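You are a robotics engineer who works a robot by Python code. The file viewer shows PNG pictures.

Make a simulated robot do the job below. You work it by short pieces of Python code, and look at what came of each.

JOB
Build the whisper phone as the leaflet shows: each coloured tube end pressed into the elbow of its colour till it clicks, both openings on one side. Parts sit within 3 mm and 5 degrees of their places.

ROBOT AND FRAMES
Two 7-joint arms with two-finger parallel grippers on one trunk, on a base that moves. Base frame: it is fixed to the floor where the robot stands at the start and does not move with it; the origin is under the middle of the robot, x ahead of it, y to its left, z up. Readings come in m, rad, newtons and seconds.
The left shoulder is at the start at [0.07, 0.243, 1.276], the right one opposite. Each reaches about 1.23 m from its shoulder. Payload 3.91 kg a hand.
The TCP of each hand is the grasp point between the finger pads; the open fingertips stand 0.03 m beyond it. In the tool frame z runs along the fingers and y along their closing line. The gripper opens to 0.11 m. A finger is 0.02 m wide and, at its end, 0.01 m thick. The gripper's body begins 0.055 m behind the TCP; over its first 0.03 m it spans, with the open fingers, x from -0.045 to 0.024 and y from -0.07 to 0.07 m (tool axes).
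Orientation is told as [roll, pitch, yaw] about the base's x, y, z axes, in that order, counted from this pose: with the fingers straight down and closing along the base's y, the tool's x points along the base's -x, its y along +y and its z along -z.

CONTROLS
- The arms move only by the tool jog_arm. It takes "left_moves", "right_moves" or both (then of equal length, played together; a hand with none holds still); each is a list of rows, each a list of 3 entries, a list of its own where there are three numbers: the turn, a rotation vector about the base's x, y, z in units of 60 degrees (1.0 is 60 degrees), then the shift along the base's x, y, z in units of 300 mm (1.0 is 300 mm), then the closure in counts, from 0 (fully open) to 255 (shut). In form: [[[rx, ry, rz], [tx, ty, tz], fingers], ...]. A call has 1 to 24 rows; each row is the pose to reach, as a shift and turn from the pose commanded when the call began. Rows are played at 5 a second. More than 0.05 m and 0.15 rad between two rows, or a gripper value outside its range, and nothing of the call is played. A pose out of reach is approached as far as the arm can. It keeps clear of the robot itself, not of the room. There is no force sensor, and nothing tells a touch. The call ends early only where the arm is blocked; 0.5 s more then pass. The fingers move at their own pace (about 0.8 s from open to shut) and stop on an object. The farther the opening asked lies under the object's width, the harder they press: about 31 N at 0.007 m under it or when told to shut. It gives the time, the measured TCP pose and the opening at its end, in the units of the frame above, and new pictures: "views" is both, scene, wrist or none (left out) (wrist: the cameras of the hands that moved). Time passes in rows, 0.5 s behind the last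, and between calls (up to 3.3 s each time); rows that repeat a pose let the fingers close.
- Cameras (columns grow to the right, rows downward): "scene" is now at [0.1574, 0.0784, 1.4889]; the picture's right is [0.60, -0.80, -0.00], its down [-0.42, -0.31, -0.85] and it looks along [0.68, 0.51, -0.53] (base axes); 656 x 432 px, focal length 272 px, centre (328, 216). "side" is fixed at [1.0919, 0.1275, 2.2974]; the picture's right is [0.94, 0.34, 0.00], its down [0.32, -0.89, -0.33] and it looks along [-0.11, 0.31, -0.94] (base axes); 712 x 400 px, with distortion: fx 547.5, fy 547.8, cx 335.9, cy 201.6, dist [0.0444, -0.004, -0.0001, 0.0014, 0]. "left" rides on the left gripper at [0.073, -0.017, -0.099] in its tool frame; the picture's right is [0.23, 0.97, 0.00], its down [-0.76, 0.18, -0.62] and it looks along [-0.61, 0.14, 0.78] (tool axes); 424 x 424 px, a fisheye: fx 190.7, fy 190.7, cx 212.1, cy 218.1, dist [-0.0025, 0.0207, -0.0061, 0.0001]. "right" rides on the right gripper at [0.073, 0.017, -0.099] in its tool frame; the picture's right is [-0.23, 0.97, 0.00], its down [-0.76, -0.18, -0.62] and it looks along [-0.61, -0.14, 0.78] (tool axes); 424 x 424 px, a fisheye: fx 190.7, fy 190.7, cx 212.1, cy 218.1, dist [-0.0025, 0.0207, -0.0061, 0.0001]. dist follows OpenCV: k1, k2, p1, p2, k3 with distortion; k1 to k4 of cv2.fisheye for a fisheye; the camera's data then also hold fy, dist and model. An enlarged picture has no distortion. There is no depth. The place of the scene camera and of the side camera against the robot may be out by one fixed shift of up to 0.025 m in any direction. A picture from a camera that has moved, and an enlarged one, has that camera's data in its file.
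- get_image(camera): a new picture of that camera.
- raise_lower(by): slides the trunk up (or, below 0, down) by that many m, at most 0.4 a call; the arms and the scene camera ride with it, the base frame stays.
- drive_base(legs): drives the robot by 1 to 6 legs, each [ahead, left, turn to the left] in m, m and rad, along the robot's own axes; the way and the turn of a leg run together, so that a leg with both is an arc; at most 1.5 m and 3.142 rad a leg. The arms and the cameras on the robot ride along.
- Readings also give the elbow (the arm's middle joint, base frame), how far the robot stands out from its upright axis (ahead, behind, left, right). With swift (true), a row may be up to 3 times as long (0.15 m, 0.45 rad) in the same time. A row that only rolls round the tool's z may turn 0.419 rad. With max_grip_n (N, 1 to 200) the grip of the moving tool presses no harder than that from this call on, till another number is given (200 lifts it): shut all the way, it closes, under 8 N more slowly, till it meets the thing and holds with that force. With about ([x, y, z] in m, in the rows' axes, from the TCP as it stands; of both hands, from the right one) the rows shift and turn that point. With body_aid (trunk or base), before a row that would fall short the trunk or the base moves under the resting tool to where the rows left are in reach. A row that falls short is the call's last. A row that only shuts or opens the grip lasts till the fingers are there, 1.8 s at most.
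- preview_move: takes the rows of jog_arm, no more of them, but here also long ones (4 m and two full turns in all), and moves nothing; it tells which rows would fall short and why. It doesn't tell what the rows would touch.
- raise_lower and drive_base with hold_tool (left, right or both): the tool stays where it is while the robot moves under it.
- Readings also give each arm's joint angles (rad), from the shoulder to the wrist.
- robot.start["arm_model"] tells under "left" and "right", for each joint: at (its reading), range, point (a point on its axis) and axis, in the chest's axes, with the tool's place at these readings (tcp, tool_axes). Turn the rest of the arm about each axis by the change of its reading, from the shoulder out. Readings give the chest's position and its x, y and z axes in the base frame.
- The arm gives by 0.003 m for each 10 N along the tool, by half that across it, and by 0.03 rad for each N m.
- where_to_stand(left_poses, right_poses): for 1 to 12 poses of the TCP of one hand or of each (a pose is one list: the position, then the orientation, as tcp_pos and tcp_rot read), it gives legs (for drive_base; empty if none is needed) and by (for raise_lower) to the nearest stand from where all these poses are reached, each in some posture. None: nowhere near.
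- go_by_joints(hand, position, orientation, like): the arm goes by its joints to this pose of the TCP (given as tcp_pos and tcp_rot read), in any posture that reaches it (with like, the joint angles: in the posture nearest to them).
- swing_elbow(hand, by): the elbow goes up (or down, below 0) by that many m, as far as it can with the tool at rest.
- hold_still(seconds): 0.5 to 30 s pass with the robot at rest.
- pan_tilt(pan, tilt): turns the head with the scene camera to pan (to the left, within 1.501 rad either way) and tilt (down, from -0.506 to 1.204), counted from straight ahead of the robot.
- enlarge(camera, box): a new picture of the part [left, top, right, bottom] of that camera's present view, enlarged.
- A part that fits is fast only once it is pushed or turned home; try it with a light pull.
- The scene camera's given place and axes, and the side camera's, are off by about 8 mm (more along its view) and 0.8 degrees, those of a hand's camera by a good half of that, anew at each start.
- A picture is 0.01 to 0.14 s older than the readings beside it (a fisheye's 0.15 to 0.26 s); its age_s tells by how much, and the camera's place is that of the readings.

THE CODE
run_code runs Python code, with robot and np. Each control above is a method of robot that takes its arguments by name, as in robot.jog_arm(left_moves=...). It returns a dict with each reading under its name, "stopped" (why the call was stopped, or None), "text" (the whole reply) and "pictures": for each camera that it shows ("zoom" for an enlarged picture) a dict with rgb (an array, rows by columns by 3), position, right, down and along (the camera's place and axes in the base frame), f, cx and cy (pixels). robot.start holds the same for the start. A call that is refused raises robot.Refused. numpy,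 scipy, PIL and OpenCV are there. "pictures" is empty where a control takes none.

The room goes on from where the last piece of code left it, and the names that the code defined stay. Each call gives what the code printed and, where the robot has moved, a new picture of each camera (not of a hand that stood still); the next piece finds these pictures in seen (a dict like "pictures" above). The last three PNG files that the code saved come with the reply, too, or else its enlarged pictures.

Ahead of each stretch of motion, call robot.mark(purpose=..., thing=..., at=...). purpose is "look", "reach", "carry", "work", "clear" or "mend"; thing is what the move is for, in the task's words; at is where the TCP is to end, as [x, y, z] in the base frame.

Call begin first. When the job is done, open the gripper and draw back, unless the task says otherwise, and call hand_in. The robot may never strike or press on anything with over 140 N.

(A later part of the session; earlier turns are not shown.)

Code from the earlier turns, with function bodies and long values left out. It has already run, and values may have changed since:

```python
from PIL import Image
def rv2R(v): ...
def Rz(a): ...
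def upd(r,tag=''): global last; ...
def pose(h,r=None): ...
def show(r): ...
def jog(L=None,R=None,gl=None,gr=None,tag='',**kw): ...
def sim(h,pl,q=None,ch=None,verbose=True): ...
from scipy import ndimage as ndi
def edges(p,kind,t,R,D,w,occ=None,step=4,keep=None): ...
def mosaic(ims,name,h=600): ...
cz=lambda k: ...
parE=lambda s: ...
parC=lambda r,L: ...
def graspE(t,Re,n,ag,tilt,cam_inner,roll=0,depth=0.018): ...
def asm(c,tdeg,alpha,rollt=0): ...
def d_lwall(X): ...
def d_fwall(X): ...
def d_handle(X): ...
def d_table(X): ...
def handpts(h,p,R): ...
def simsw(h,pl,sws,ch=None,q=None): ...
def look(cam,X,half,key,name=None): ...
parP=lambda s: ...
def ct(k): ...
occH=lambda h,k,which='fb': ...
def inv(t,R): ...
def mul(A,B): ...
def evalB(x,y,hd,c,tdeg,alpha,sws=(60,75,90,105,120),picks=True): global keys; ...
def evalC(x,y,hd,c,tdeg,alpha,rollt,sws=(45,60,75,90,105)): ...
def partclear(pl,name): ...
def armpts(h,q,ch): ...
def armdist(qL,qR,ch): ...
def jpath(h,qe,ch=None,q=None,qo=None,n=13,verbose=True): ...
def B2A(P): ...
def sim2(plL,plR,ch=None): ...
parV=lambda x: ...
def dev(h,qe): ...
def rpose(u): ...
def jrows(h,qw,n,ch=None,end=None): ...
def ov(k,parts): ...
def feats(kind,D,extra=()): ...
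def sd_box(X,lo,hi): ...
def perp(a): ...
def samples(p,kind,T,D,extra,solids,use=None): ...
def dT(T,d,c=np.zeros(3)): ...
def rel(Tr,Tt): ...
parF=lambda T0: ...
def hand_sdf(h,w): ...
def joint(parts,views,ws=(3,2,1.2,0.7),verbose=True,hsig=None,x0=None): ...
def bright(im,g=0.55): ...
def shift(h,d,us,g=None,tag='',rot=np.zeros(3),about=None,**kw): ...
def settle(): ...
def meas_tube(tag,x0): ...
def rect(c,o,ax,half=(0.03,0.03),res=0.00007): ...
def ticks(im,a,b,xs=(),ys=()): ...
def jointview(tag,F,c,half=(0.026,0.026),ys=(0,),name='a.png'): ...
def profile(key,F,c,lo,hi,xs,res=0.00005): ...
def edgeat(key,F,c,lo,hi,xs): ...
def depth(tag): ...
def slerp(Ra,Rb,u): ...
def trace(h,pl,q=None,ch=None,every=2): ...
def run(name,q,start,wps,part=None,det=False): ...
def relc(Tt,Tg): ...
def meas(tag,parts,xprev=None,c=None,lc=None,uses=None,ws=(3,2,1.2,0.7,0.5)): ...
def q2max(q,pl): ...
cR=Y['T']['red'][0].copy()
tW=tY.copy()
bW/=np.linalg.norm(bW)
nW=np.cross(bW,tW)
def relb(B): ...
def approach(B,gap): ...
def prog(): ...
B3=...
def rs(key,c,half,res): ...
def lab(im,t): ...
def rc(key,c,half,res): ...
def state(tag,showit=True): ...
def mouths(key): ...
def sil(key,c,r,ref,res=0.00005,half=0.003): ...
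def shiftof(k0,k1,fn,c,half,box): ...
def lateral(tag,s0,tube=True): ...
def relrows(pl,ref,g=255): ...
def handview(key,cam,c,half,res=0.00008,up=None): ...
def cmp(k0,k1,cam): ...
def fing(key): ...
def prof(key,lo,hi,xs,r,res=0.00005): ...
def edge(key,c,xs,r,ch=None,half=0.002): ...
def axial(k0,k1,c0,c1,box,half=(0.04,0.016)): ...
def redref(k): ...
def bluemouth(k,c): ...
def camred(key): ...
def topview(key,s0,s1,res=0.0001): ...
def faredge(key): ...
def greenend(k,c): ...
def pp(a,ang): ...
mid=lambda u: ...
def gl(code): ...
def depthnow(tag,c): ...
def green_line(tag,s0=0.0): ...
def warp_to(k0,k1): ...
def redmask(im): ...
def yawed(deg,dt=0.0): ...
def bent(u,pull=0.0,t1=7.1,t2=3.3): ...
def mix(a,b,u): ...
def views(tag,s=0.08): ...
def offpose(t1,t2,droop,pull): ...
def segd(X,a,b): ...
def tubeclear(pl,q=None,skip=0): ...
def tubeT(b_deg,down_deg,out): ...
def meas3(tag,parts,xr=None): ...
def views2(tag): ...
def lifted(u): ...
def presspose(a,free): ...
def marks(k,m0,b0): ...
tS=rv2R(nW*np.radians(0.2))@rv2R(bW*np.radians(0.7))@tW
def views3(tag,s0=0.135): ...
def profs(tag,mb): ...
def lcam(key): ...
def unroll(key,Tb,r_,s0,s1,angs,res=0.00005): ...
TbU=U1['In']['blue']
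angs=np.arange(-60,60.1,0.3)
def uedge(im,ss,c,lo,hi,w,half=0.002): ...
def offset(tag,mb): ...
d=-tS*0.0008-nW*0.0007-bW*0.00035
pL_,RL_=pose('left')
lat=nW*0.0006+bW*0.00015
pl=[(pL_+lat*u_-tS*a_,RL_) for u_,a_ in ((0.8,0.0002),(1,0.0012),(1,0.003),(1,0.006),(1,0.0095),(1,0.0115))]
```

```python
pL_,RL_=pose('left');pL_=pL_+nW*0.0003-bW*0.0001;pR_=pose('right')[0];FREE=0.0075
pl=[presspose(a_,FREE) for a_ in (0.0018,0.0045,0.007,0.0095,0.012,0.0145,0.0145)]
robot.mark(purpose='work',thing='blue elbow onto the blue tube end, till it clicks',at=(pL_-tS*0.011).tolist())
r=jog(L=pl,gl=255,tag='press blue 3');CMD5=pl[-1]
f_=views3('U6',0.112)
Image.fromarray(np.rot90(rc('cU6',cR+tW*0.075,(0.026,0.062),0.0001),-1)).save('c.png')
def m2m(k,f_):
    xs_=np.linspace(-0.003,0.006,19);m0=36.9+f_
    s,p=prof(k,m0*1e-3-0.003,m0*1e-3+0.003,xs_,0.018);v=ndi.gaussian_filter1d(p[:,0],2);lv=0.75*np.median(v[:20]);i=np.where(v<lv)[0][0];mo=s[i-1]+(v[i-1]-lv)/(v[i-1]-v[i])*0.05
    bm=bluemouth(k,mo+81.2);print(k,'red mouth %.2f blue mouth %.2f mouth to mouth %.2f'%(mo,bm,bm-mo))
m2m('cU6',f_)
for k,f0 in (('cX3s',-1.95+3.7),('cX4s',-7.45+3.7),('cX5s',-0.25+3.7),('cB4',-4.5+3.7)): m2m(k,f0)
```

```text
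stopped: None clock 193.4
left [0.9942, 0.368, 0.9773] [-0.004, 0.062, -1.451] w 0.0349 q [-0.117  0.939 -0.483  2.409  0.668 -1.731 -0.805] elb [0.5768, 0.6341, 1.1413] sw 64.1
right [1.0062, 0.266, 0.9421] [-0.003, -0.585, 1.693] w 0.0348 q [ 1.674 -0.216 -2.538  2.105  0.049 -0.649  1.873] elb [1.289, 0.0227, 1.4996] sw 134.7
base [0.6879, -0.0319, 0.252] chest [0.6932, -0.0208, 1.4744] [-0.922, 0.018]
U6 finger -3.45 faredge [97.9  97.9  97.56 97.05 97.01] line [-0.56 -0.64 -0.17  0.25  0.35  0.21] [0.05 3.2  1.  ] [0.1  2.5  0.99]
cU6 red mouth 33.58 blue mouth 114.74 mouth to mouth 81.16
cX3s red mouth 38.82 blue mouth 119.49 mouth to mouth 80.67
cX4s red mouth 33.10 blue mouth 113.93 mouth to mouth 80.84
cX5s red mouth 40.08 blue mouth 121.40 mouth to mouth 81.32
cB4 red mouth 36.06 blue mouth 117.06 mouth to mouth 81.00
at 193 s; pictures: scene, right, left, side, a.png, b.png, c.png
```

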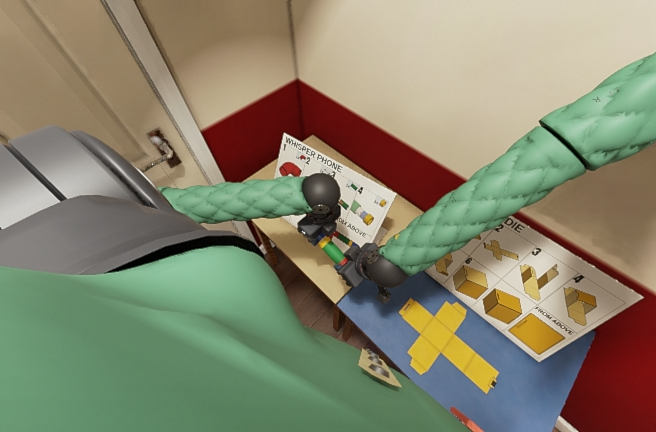

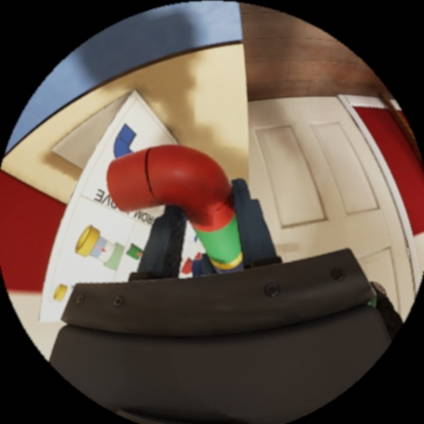

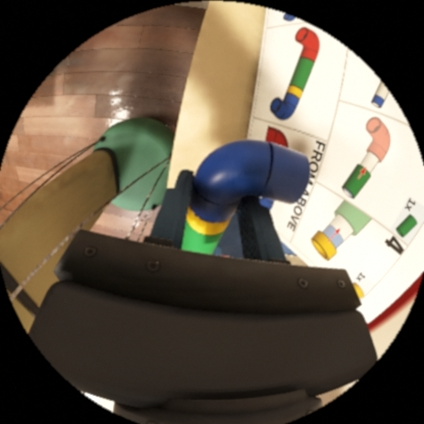

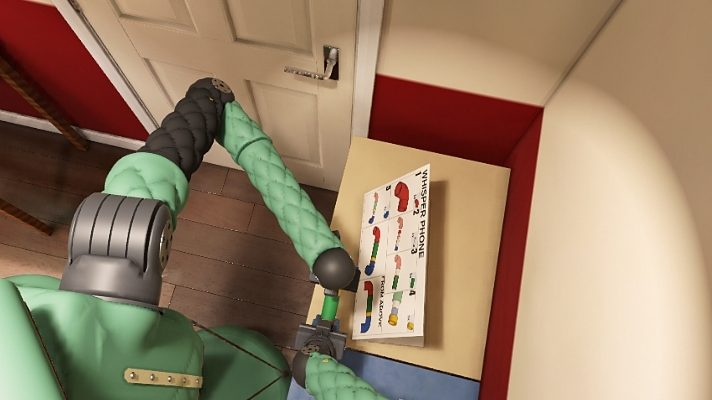

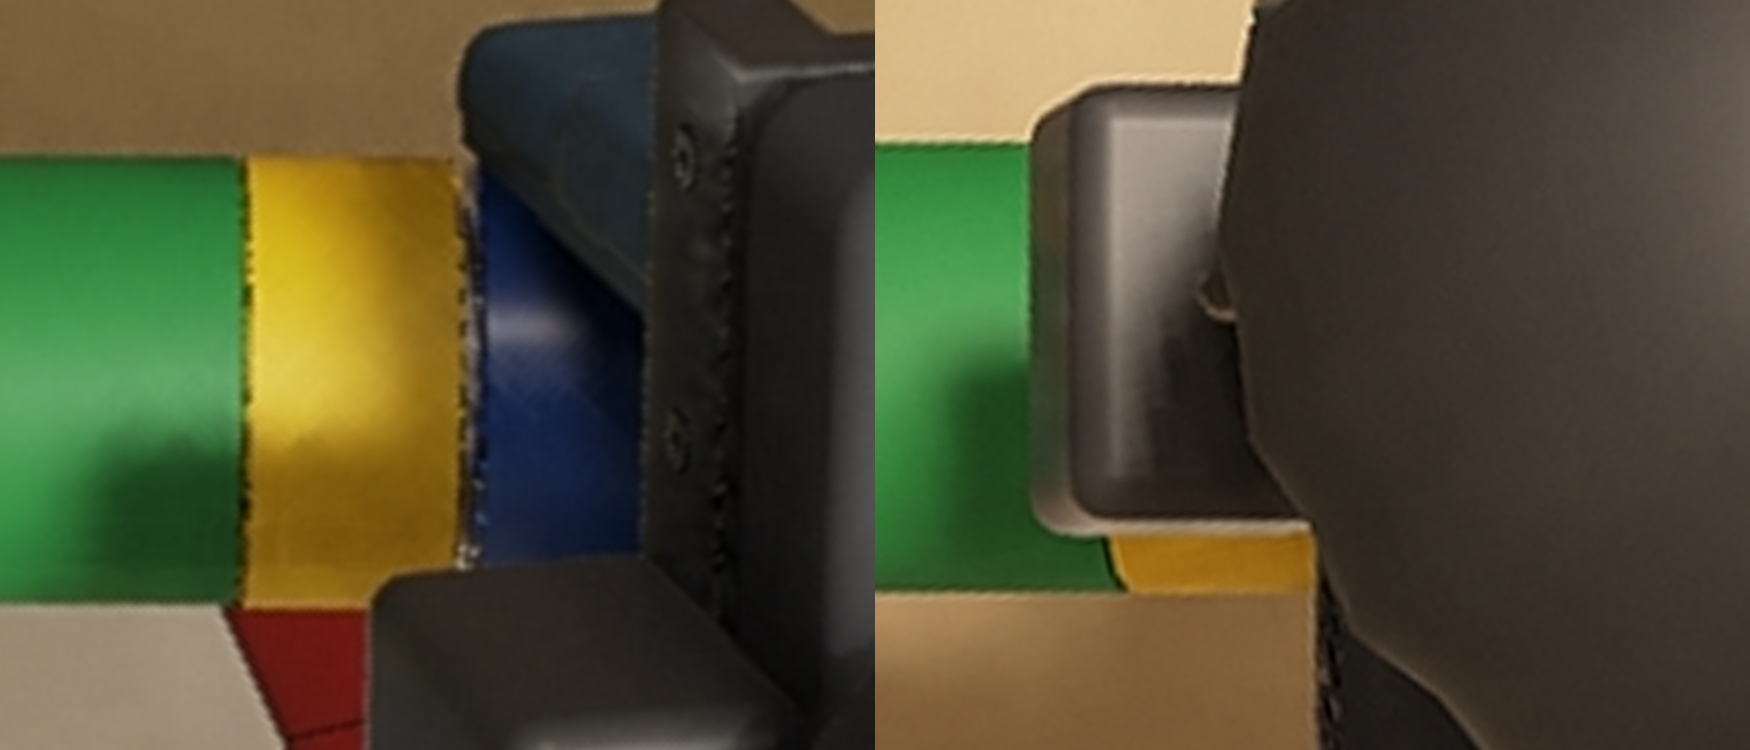

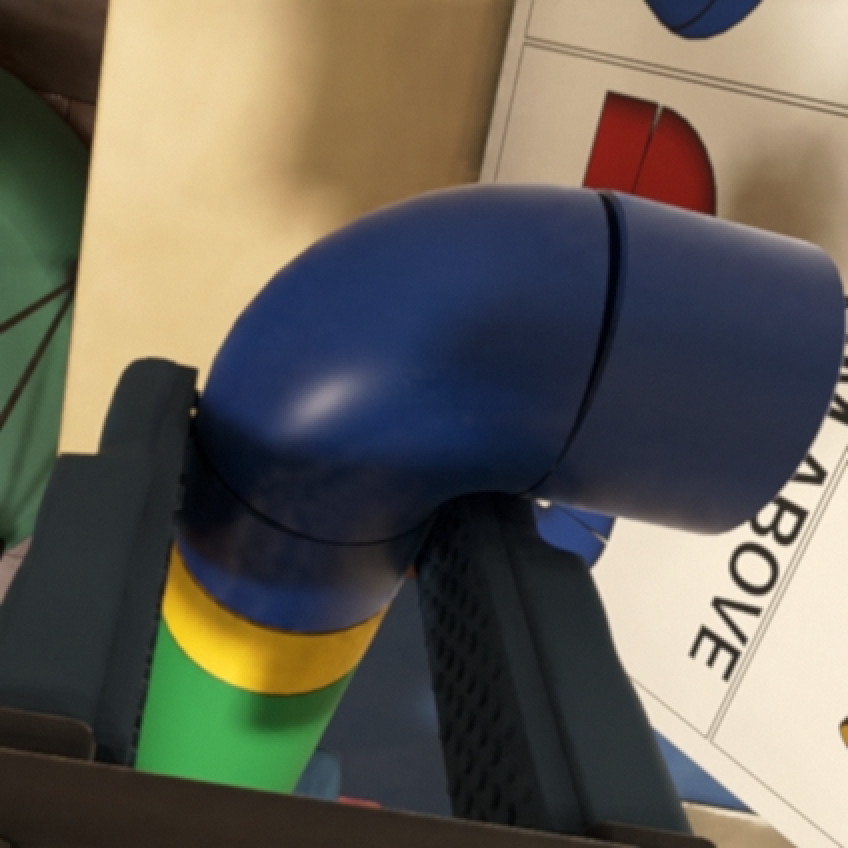

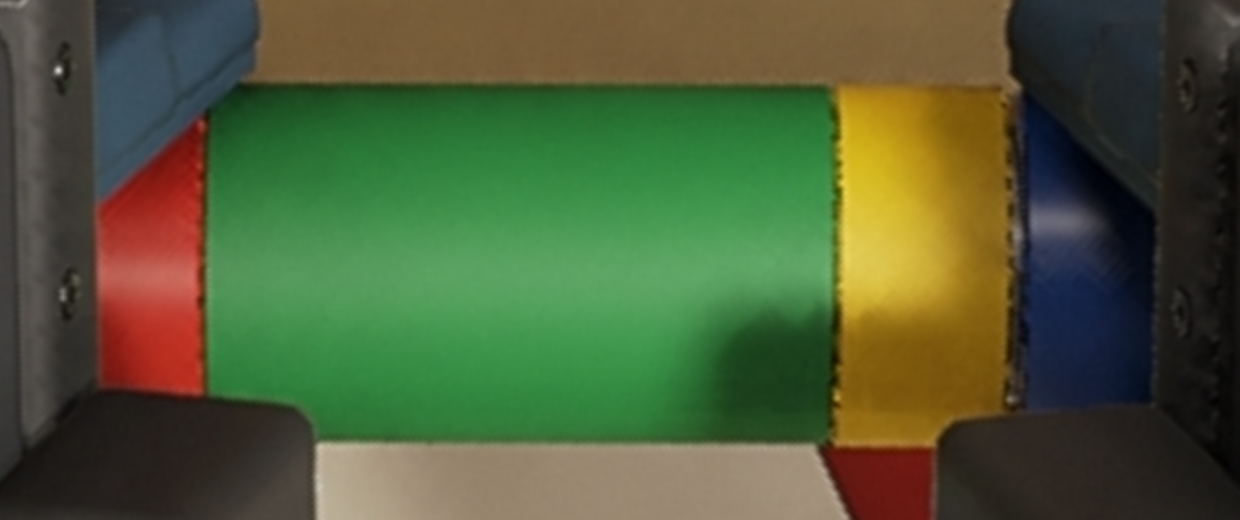

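```python
pl=[presspose(a_,FREE) for a_ in (0.012,0.009,0.007,0.006)]
robot.mark(purpose='work',thing='light pull to check both clicks',at=(pose('left')[0]+tS*0.0045).tolist())
r=robot.jog_arm(left_moves=relrows(pl,CMD5)); upd(r,'pull blue 3'); show(r);CMD5=pl[-1]
f_=views3('U7',0.116)
Image.fromarray(np.rot90(rc('cU7',cR+tW*0.078,(0.026,0.062),0.0001),-1)).save('c.png');m2m('cU7',f_)
```

```text
stopped: None clock 194.6
left [0.992, 0.3727, 0.9777] [-0.002, 0.063, -1.452] w 0.0349 q [-0.12   0.951 -0.476  2.409  0.679 -1.726 -0.806] elb [0.5751, 0.6406, 1.1452] sw 65.0
right [1.0057, 0.2686, 0.9433] [-0.004, -0.591, 1.692] w 0.0348 q [ 1.672 -0.216 -2.532  2.101  0.047 -0.651  1.874] elb [1.289, 0.0227, 1.4996] sw 134.3
base [0.6879, -0.0319, 0.252] chest [0.6933, -0.0208, 1.4744] [-0.922, 0.018]
U7 finger 0.10 faredge [98.35 98.44 98.29 97.65 96.9 ] line [-0.45 -0.56 -0.22  0.45  0.57  0.24] [ 0.2  -0.45  1.  ] [ 0.25 -1.1   1.  ]
cU7 red mouth 37.04 blue mouth 119.53 mouth to mouth 82.49
at 195 s; pictures: scene, right, left, side, a.png, b.png, c.png
```

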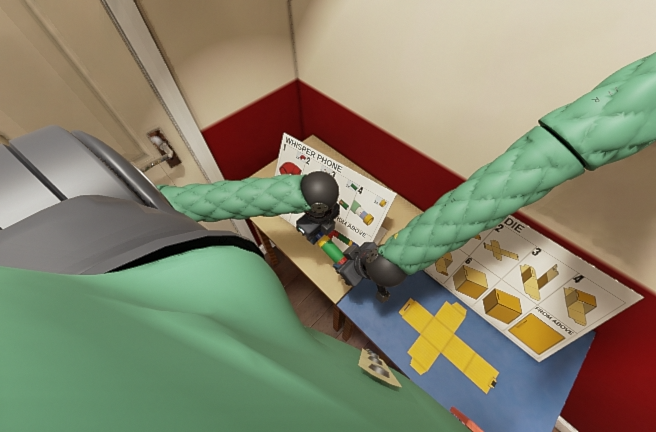

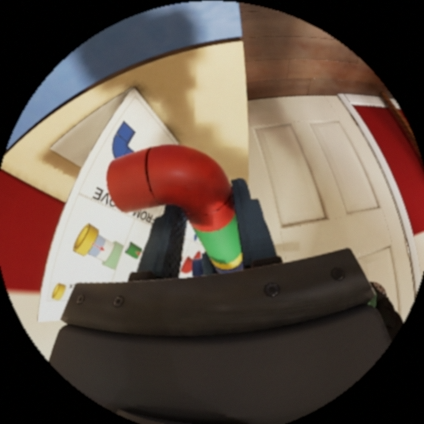

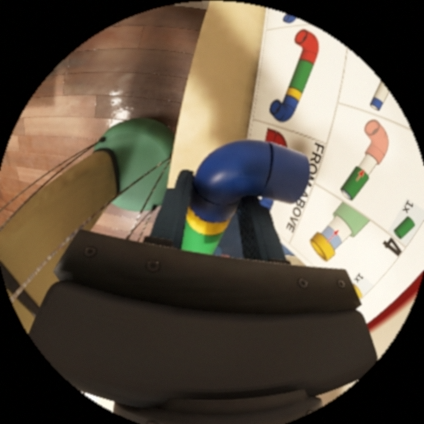

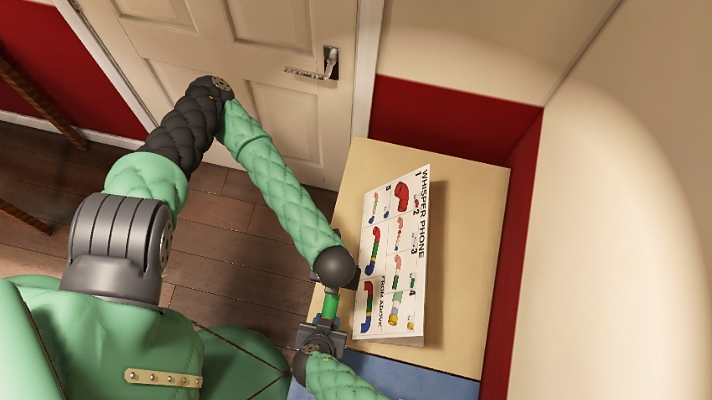

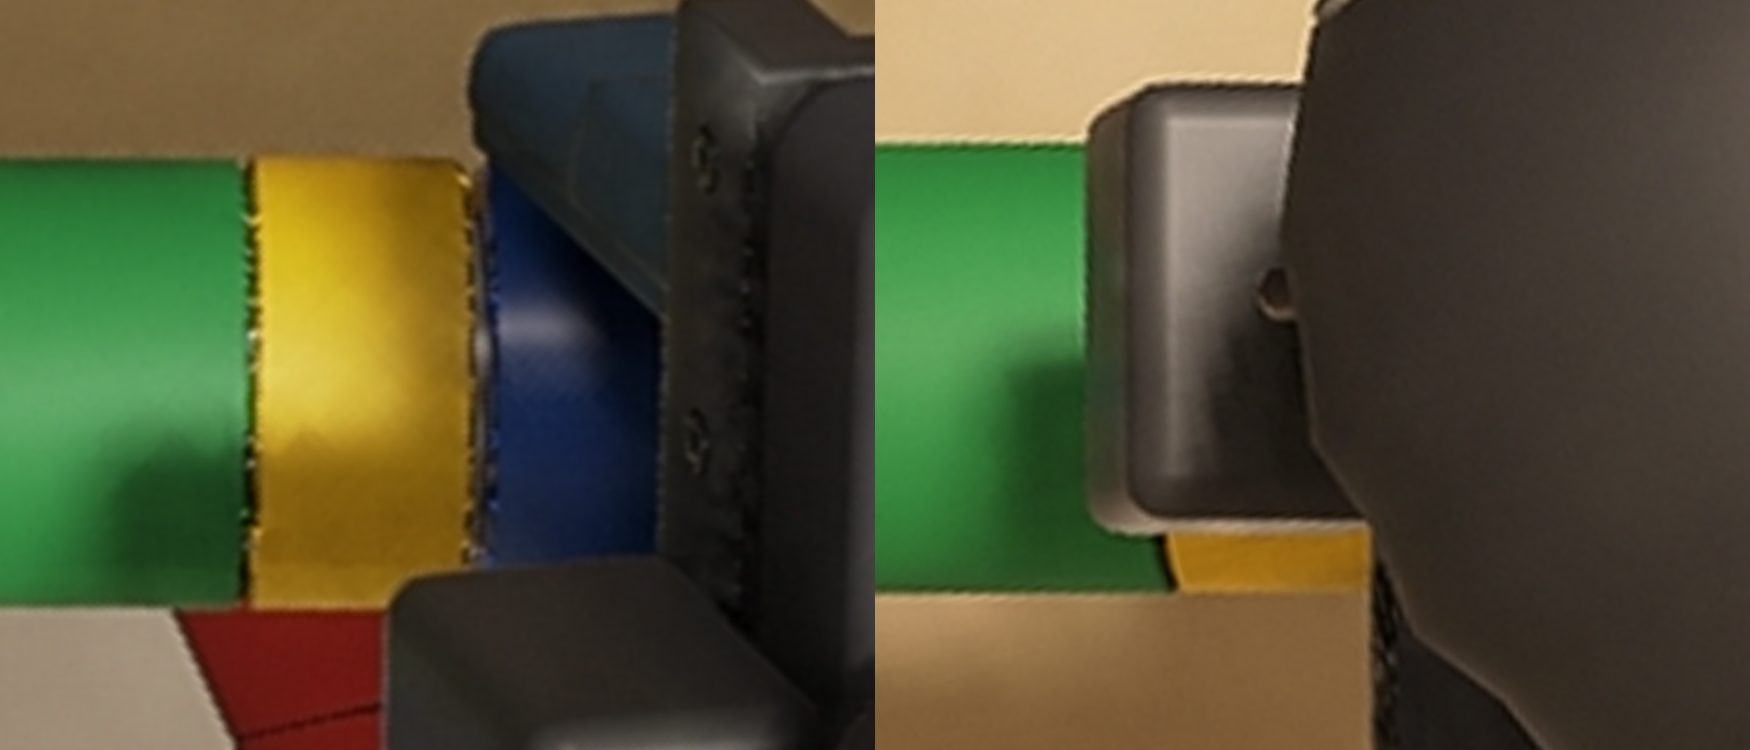

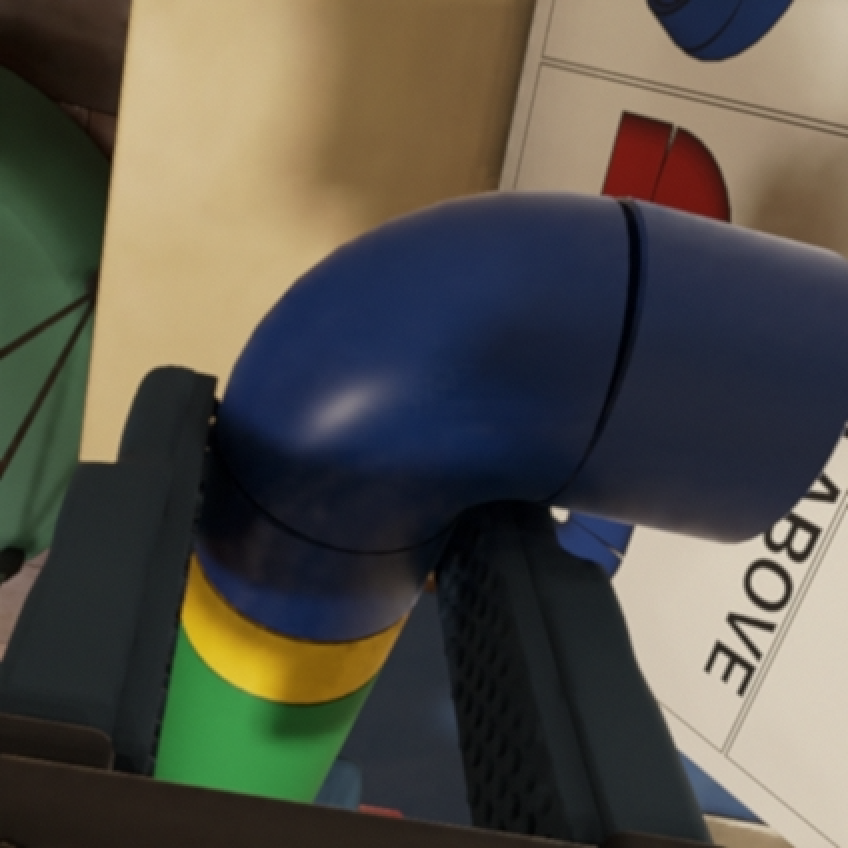

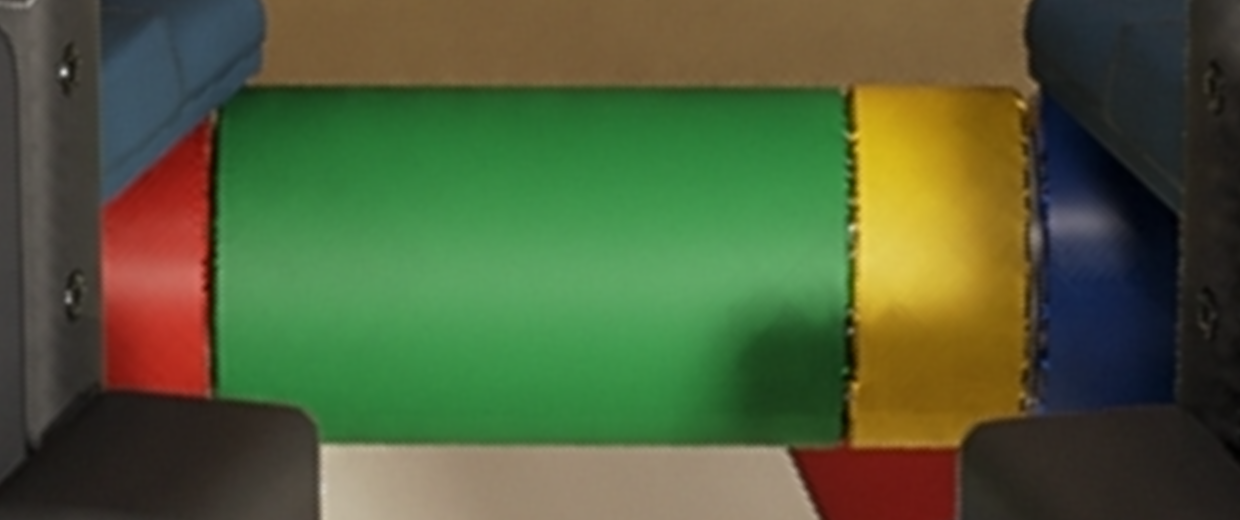

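```python
def ringpos(tag,mb):
    k='c'+tag;bm=bluemouth(k,mb);gr=edge(k,mb-19,np.linspace(-0.006,0.006,13),0.018,[1,-0.7,0],half=0.003)
    a,ss=unroll('l'+tag,TbU,0.018,0.036,0.090,angs);L_=(-45,-30,-15,0,15);rg=[uedge(a,ss,41.5+bm-gr-1,l_,l_+15,[1,-0.7,0],0.004) for l_ in L_]
    f1=(rg[2]+2+66.5)/80.2;dn=-((rg[2]-41.5)-(bm-gr)+0.33)/f1-0.5;print(tag,'mouth %.2f green/ring %.2f'%(bm,gr),np.array(rg),'dn %.2f'%dn)
ringpos('U6',114.8);ringpos('U7',119.5)
o=[]
for k,s_ in (('cjU5',0.1185),('cjU6',0.1145),('cjU7',0.1193)):
    o.append(lab(bright(np.rot90(rc(k,cR+tW*s_,(0.02,0.009),0.00003),-1).copy(),0.55),k))
Image.fromarray(np.hstack(o)).save('a.png')
o=[]
for k,f0 in (('cU4',0.15),('cU5',0.25),('cU6',-3.45),('cU7',0.1)):
    o.append(lab(bright(np.rot90(rc(k,cR+tW*(0.0365+f0*1e-3),(0.02,0.006),0.00003),-1).copy(),0.55),k))
Image.fromarray(np.hstack(o)).save('b.png')
```

```text
U6 mouth 114.74 green/ring 96.05 [59.76 59.5  59.27 59.04 58.74] dn -0.13
U7 mouth 119.46 green/ring 100.46 [59.7  59.46 59.25 59.   58.75] dn 0.08
at 195 s; pictures: a.png, b.png
```

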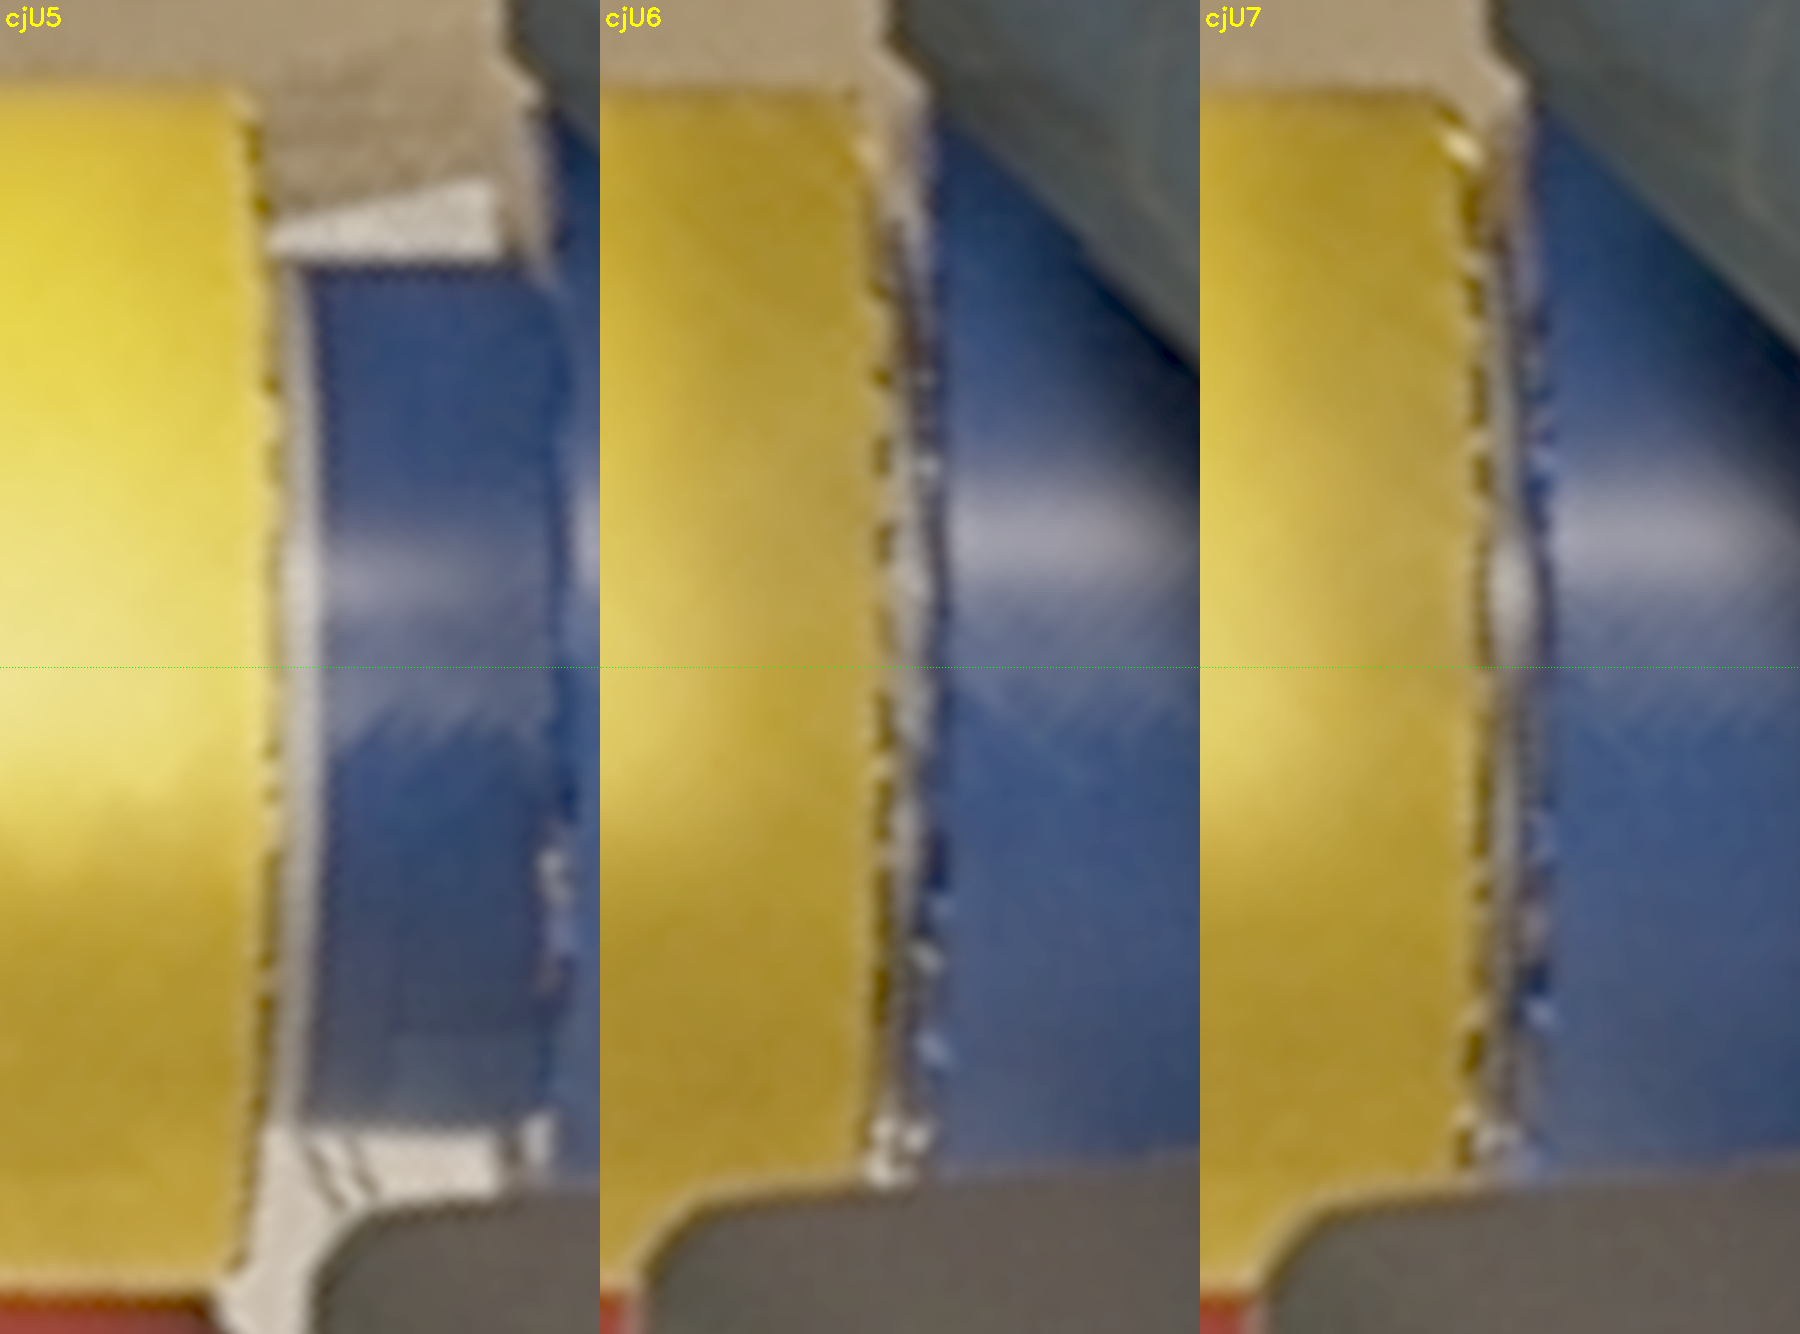

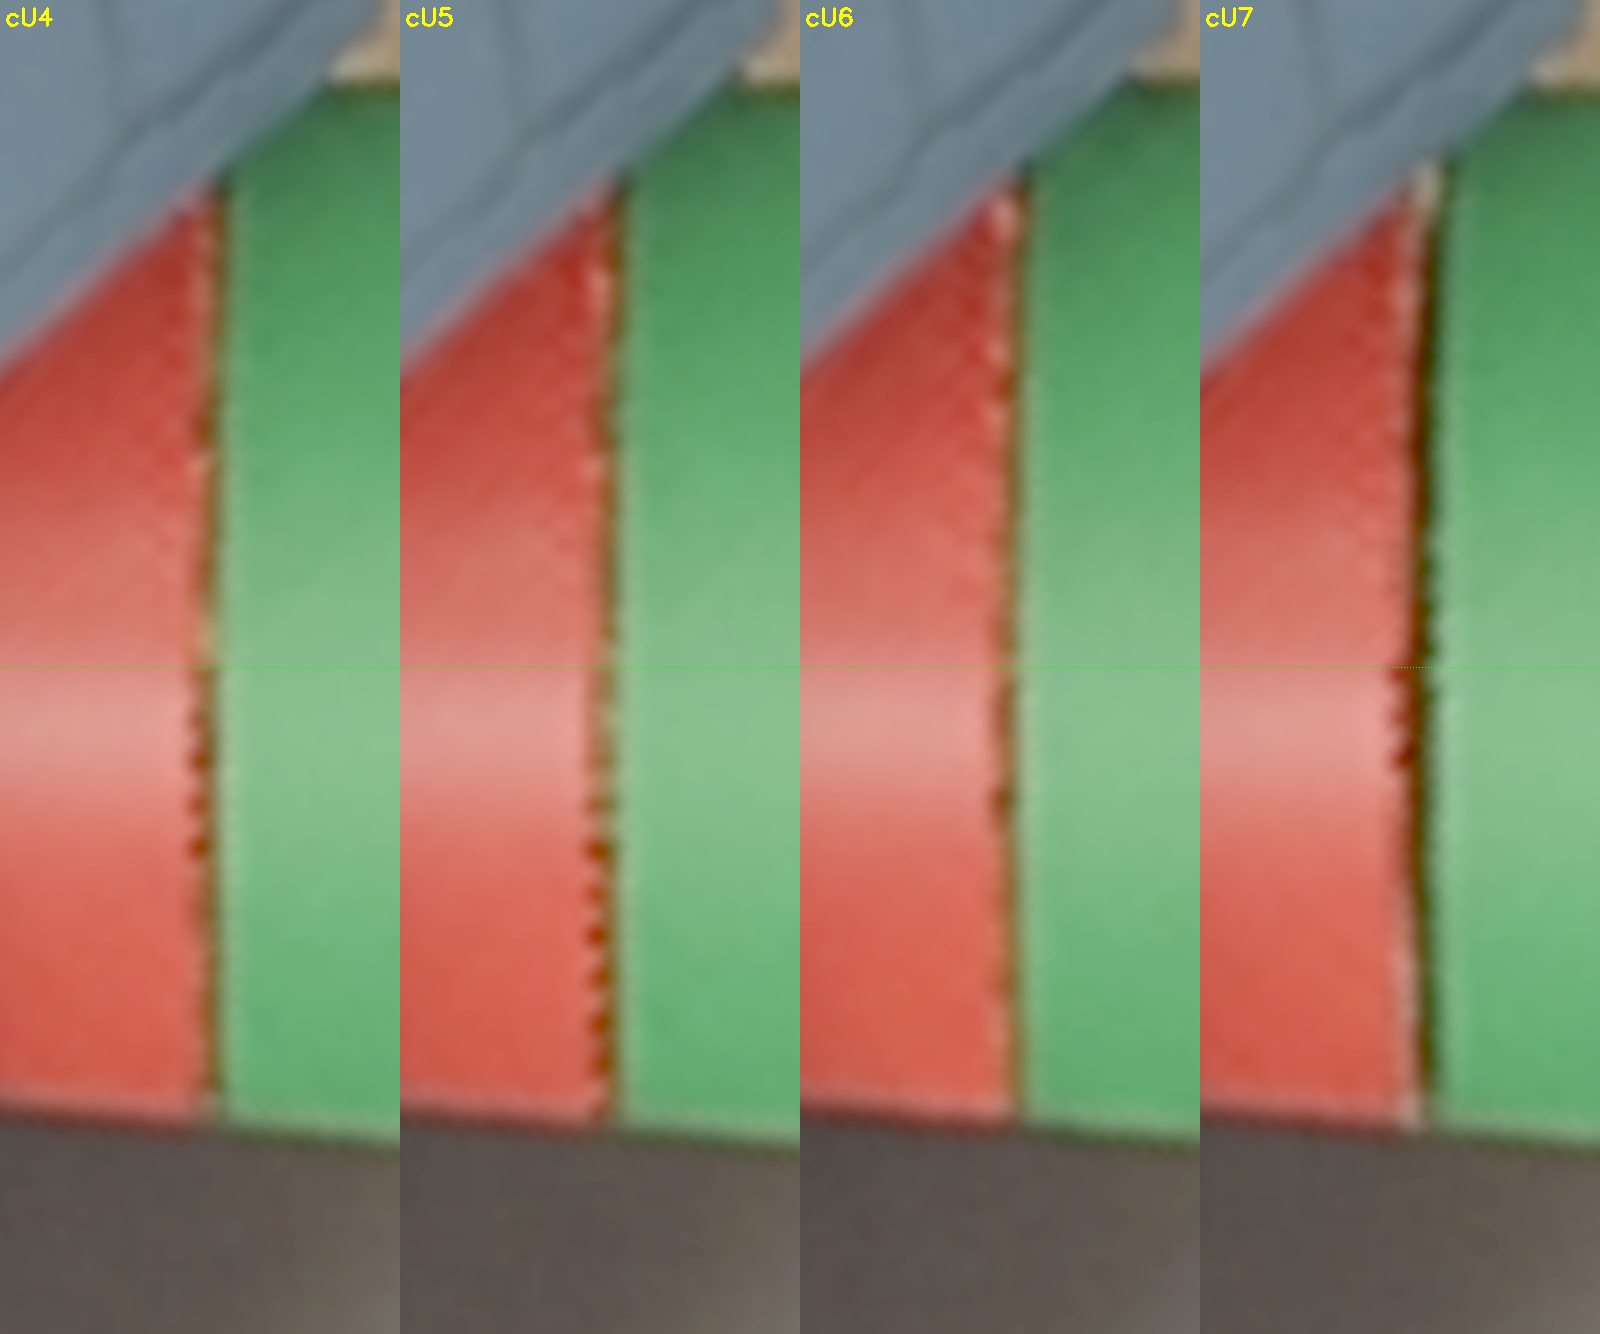

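```python
def lgap(key,Tb):
    a,ss=unroll(key,Tb,0.018,0.036,0.066,angs);m_=(angs>-30)&(angs<5);p=a[:,m_].astype(float).mean(1)
    v=ndi.gaussian_filter1d(p[:,0]-0.9*p[:,2],2);lv=0.5*(np.median(v[:30])+np.median(v[(ss>0.045)&(ss<0.047)]));i=np.where(v>lv)[0][0]
    b_=ndi.gaussian_filter1d(p[:,2],2);lv2=0.5*(np.median(b_[(ss>0.0365)&(ss<0.038)])+b_[(ss>0.039)&(ss<0.044)].min());j=np.where(b_<lv2)[0][0]
    return round(ss[j]*1e3,2),round(ss[i]*1e3,2),uedge(a,ss,58,-30,5,[1,-0.7,0],0.004)
for k,Tb in (('lU6',TbU),('lU7',TbU),('lZ0',B3['In']['blue']),('lW0',B3['In']['blue']),('lQ7',B3['In']['blue']),('lB4',B3['In']['blue'])):
    o=lgap(k,Tb);print(k,o,'mouth to ring/green %.2f'%(o[2]-o[0]))
def redgreen(k,m0):
    s,p=prof(k,m0*1e-3-0.004,m0*1e-3+0.004,np.linspace(-0.003,0.008,45),0.018);r0=np.median(p[:30],0);g0=np.median(p[-30:],0)
    A_=np.linalg.lstsq(np.c_[r0,g0,[1,1,1]],p.T,rcond=None)[0];e0=s[0]+A_[0].clip(0,1.1).sum()*0.05;e1=s[-1]-A_[1].clip(0,1.1).sum()*0.05;return round(e0,2),round(e1,2),round(e1-e0,2)
for k,m0 in (('cU4',37.2),('cU5',37.3),('cU6',33.7),('cU7',37.4),('cZ0',39),('cX3s',39),('cX4s',33.4),('cB4',36.5),('cB2',40.7),('cV2',31.8)):
    print(k,redgreen(k,m0),'green/ring',round(edge(k,m0+62.2,np.linspace(-0.006,0.006,25),0.018,[1,-0.7,0],half=0.003),2))
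```

```text
lU6 (np.float64(41.6), np.float64(42.15), np.float64(59.36)) mouth to ring/green 17.76
lU7 (np.float64(41.55), np.float64(42.15), np.float64(59.33)) mouth to ring/green 17.78
lZ0 (np.float64(40.2), np.float64(40.45), np.float64(57.42)) mouth to ring/green 17.22
lW0 (np.float64(39.6), np.float64(40.1), np.float64(57.39)) mouth to ring/green 17.79
lQ7 (np.float64(37.55), np.float64(42.35), np.float64(54.19)) mouth to ring/green 16.64
lB4 (np.float64(41.55), np.float64(42.1), np.float64(59.28)) mouth to ring/green 17.73
cU4 (np.float64(37.59), np.float64(37.51), np.float64(-0.08)) green/ring 99.51
cU5 (np.float64(37.66), np.float64(37.52), np.float64(-0.14)) green/ring 99.55
cU6 (np.float64(34.14), np.float64(34.03), np.float64(-0.11)) green/ring 96.04
cU7 (np.float64(37.59), np.float64(37.97), np.float64(0.38)) green/ring 100.45
cZ0 (np.float64(39.15), np.float64(39.25), np.float64(0.1)) green/ring 101.11
cX3s (np.float64(39.12), np.float64(39.19), np.float64(0.08)) green/ring 101.08
cX4s (np.float64(33.69), np.float64(33.83), np.float64(0.14)) green/ring 95.82
cB4 (np.float64(36.61), np.float64(36.56), np.float64(-0.05)) green/ring 98.6
cB2 (np.float64(41.05), np.float64(41.01), np.float64(-0.05)) green/ring 102.81
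cV2 (np.float64(32.21), np.float64(32.18), np.float64(-0.04)) green/ring 93.91
at 195 s; pictures: none, as the robot has not moved
```

```python
PS=pose('left');NEU=(PS[0]-tS*0.0005,PS[1].copy());cS2=cR+tW*0.025;cB2=cR+tW*0.125+nW*0.001
def offp(t1,t2,pull):
    R1=rv2R(nW*np.radians(t1));R2=rv2R(nW*np.radians(t2));p=cB2+R2@(NEU[0]-cB2);p=cS2+R1@(p-cS2)
    return p+R1@tS*pull,R1@R2@NEU[1]
pl=[offp(2.2,1.0,0),offp(4.6,2.3,0),offp(6.5,3.3,0),offp(7.2,3.7,0),offp(7.2,3.7,0),offp(5.4,1.3,0.0008),offp(3.9,0,0.0028),offp(1.8,0,0.003),offp(0,0,0.003)]
sim('left',pl)
robot.mark(purpose='mend',thing='blue elbow rocked free, to redo the red click',at=pl[-1][0].tolist())
r=jog(L=pl,gl=255,tag='rock free 2')
def gapview(tag,s_=0.119):
    f_=views3(tag,s_);Image.fromarray(np.rot90(rc('c'+tag,cR+tW*0.078,(0.026,0.062),0.0001),-1)).save('c.png');print('left',lgap('l'+tag,TbU),'red/green',redgreen('c'+tag,37.2+f_));return f_
gapview('K1',0.121)
```

```text
sim left 9 rows q [-0.12  0.96 -0.47  2.39  0.69 -1.71 -0.82] err 0.0 elb [0.577 0.641 1.149] sw 65.9 {'leaf': (0.17, 0.1), 'lwall': (0.159, 0.449), 'fwall': (0.381, 0.371), 'handle': (0.165, 0.42), 'table': (0.288, 0.185), 'leaf2': (0.371, 0.328)}
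stopped: None clock 196.6
left [0.9923, 0.3751, 0.9794] [0.0, 0.057, -1.448] w 0.0349 q [-0.131  0.956 -0.464  2.407  0.682 -1.712 -0.81 ] elb [0.5741, 0.637, 1.1494] sw 65.5
right [1.0055, 0.2691, 0.9437] [-0.004, -0.594, 1.687] w 0.0348 q [ 1.669 -0.216 -2.532  2.1    0.049 -0.653  1.874] elb [1.286, 0.0169, 1.4989] sw 134.1
base [0.6879, -0.0319, 0.252] chest [0.6931, -0.0205, 1.4767] [-0.922, 0.018]
K1 finger 0.15 faredge [101.95 100.45  98.48  96.67  94.  ] line [-0.79 -1.15 -0.73 -0.29 -0.45 -0.33] [ 0.   -0.55  1.  ] [-0.3  -1.1   0.99]
left (np.float64(41.15), np.float64(41.65), np.float64(58.74)) red/green (np.float64(37.63), np.float64(37.55), np.float64(-0.08))
at 197 s; pictures: scene, left, side, a.png, b.png, c.png
```

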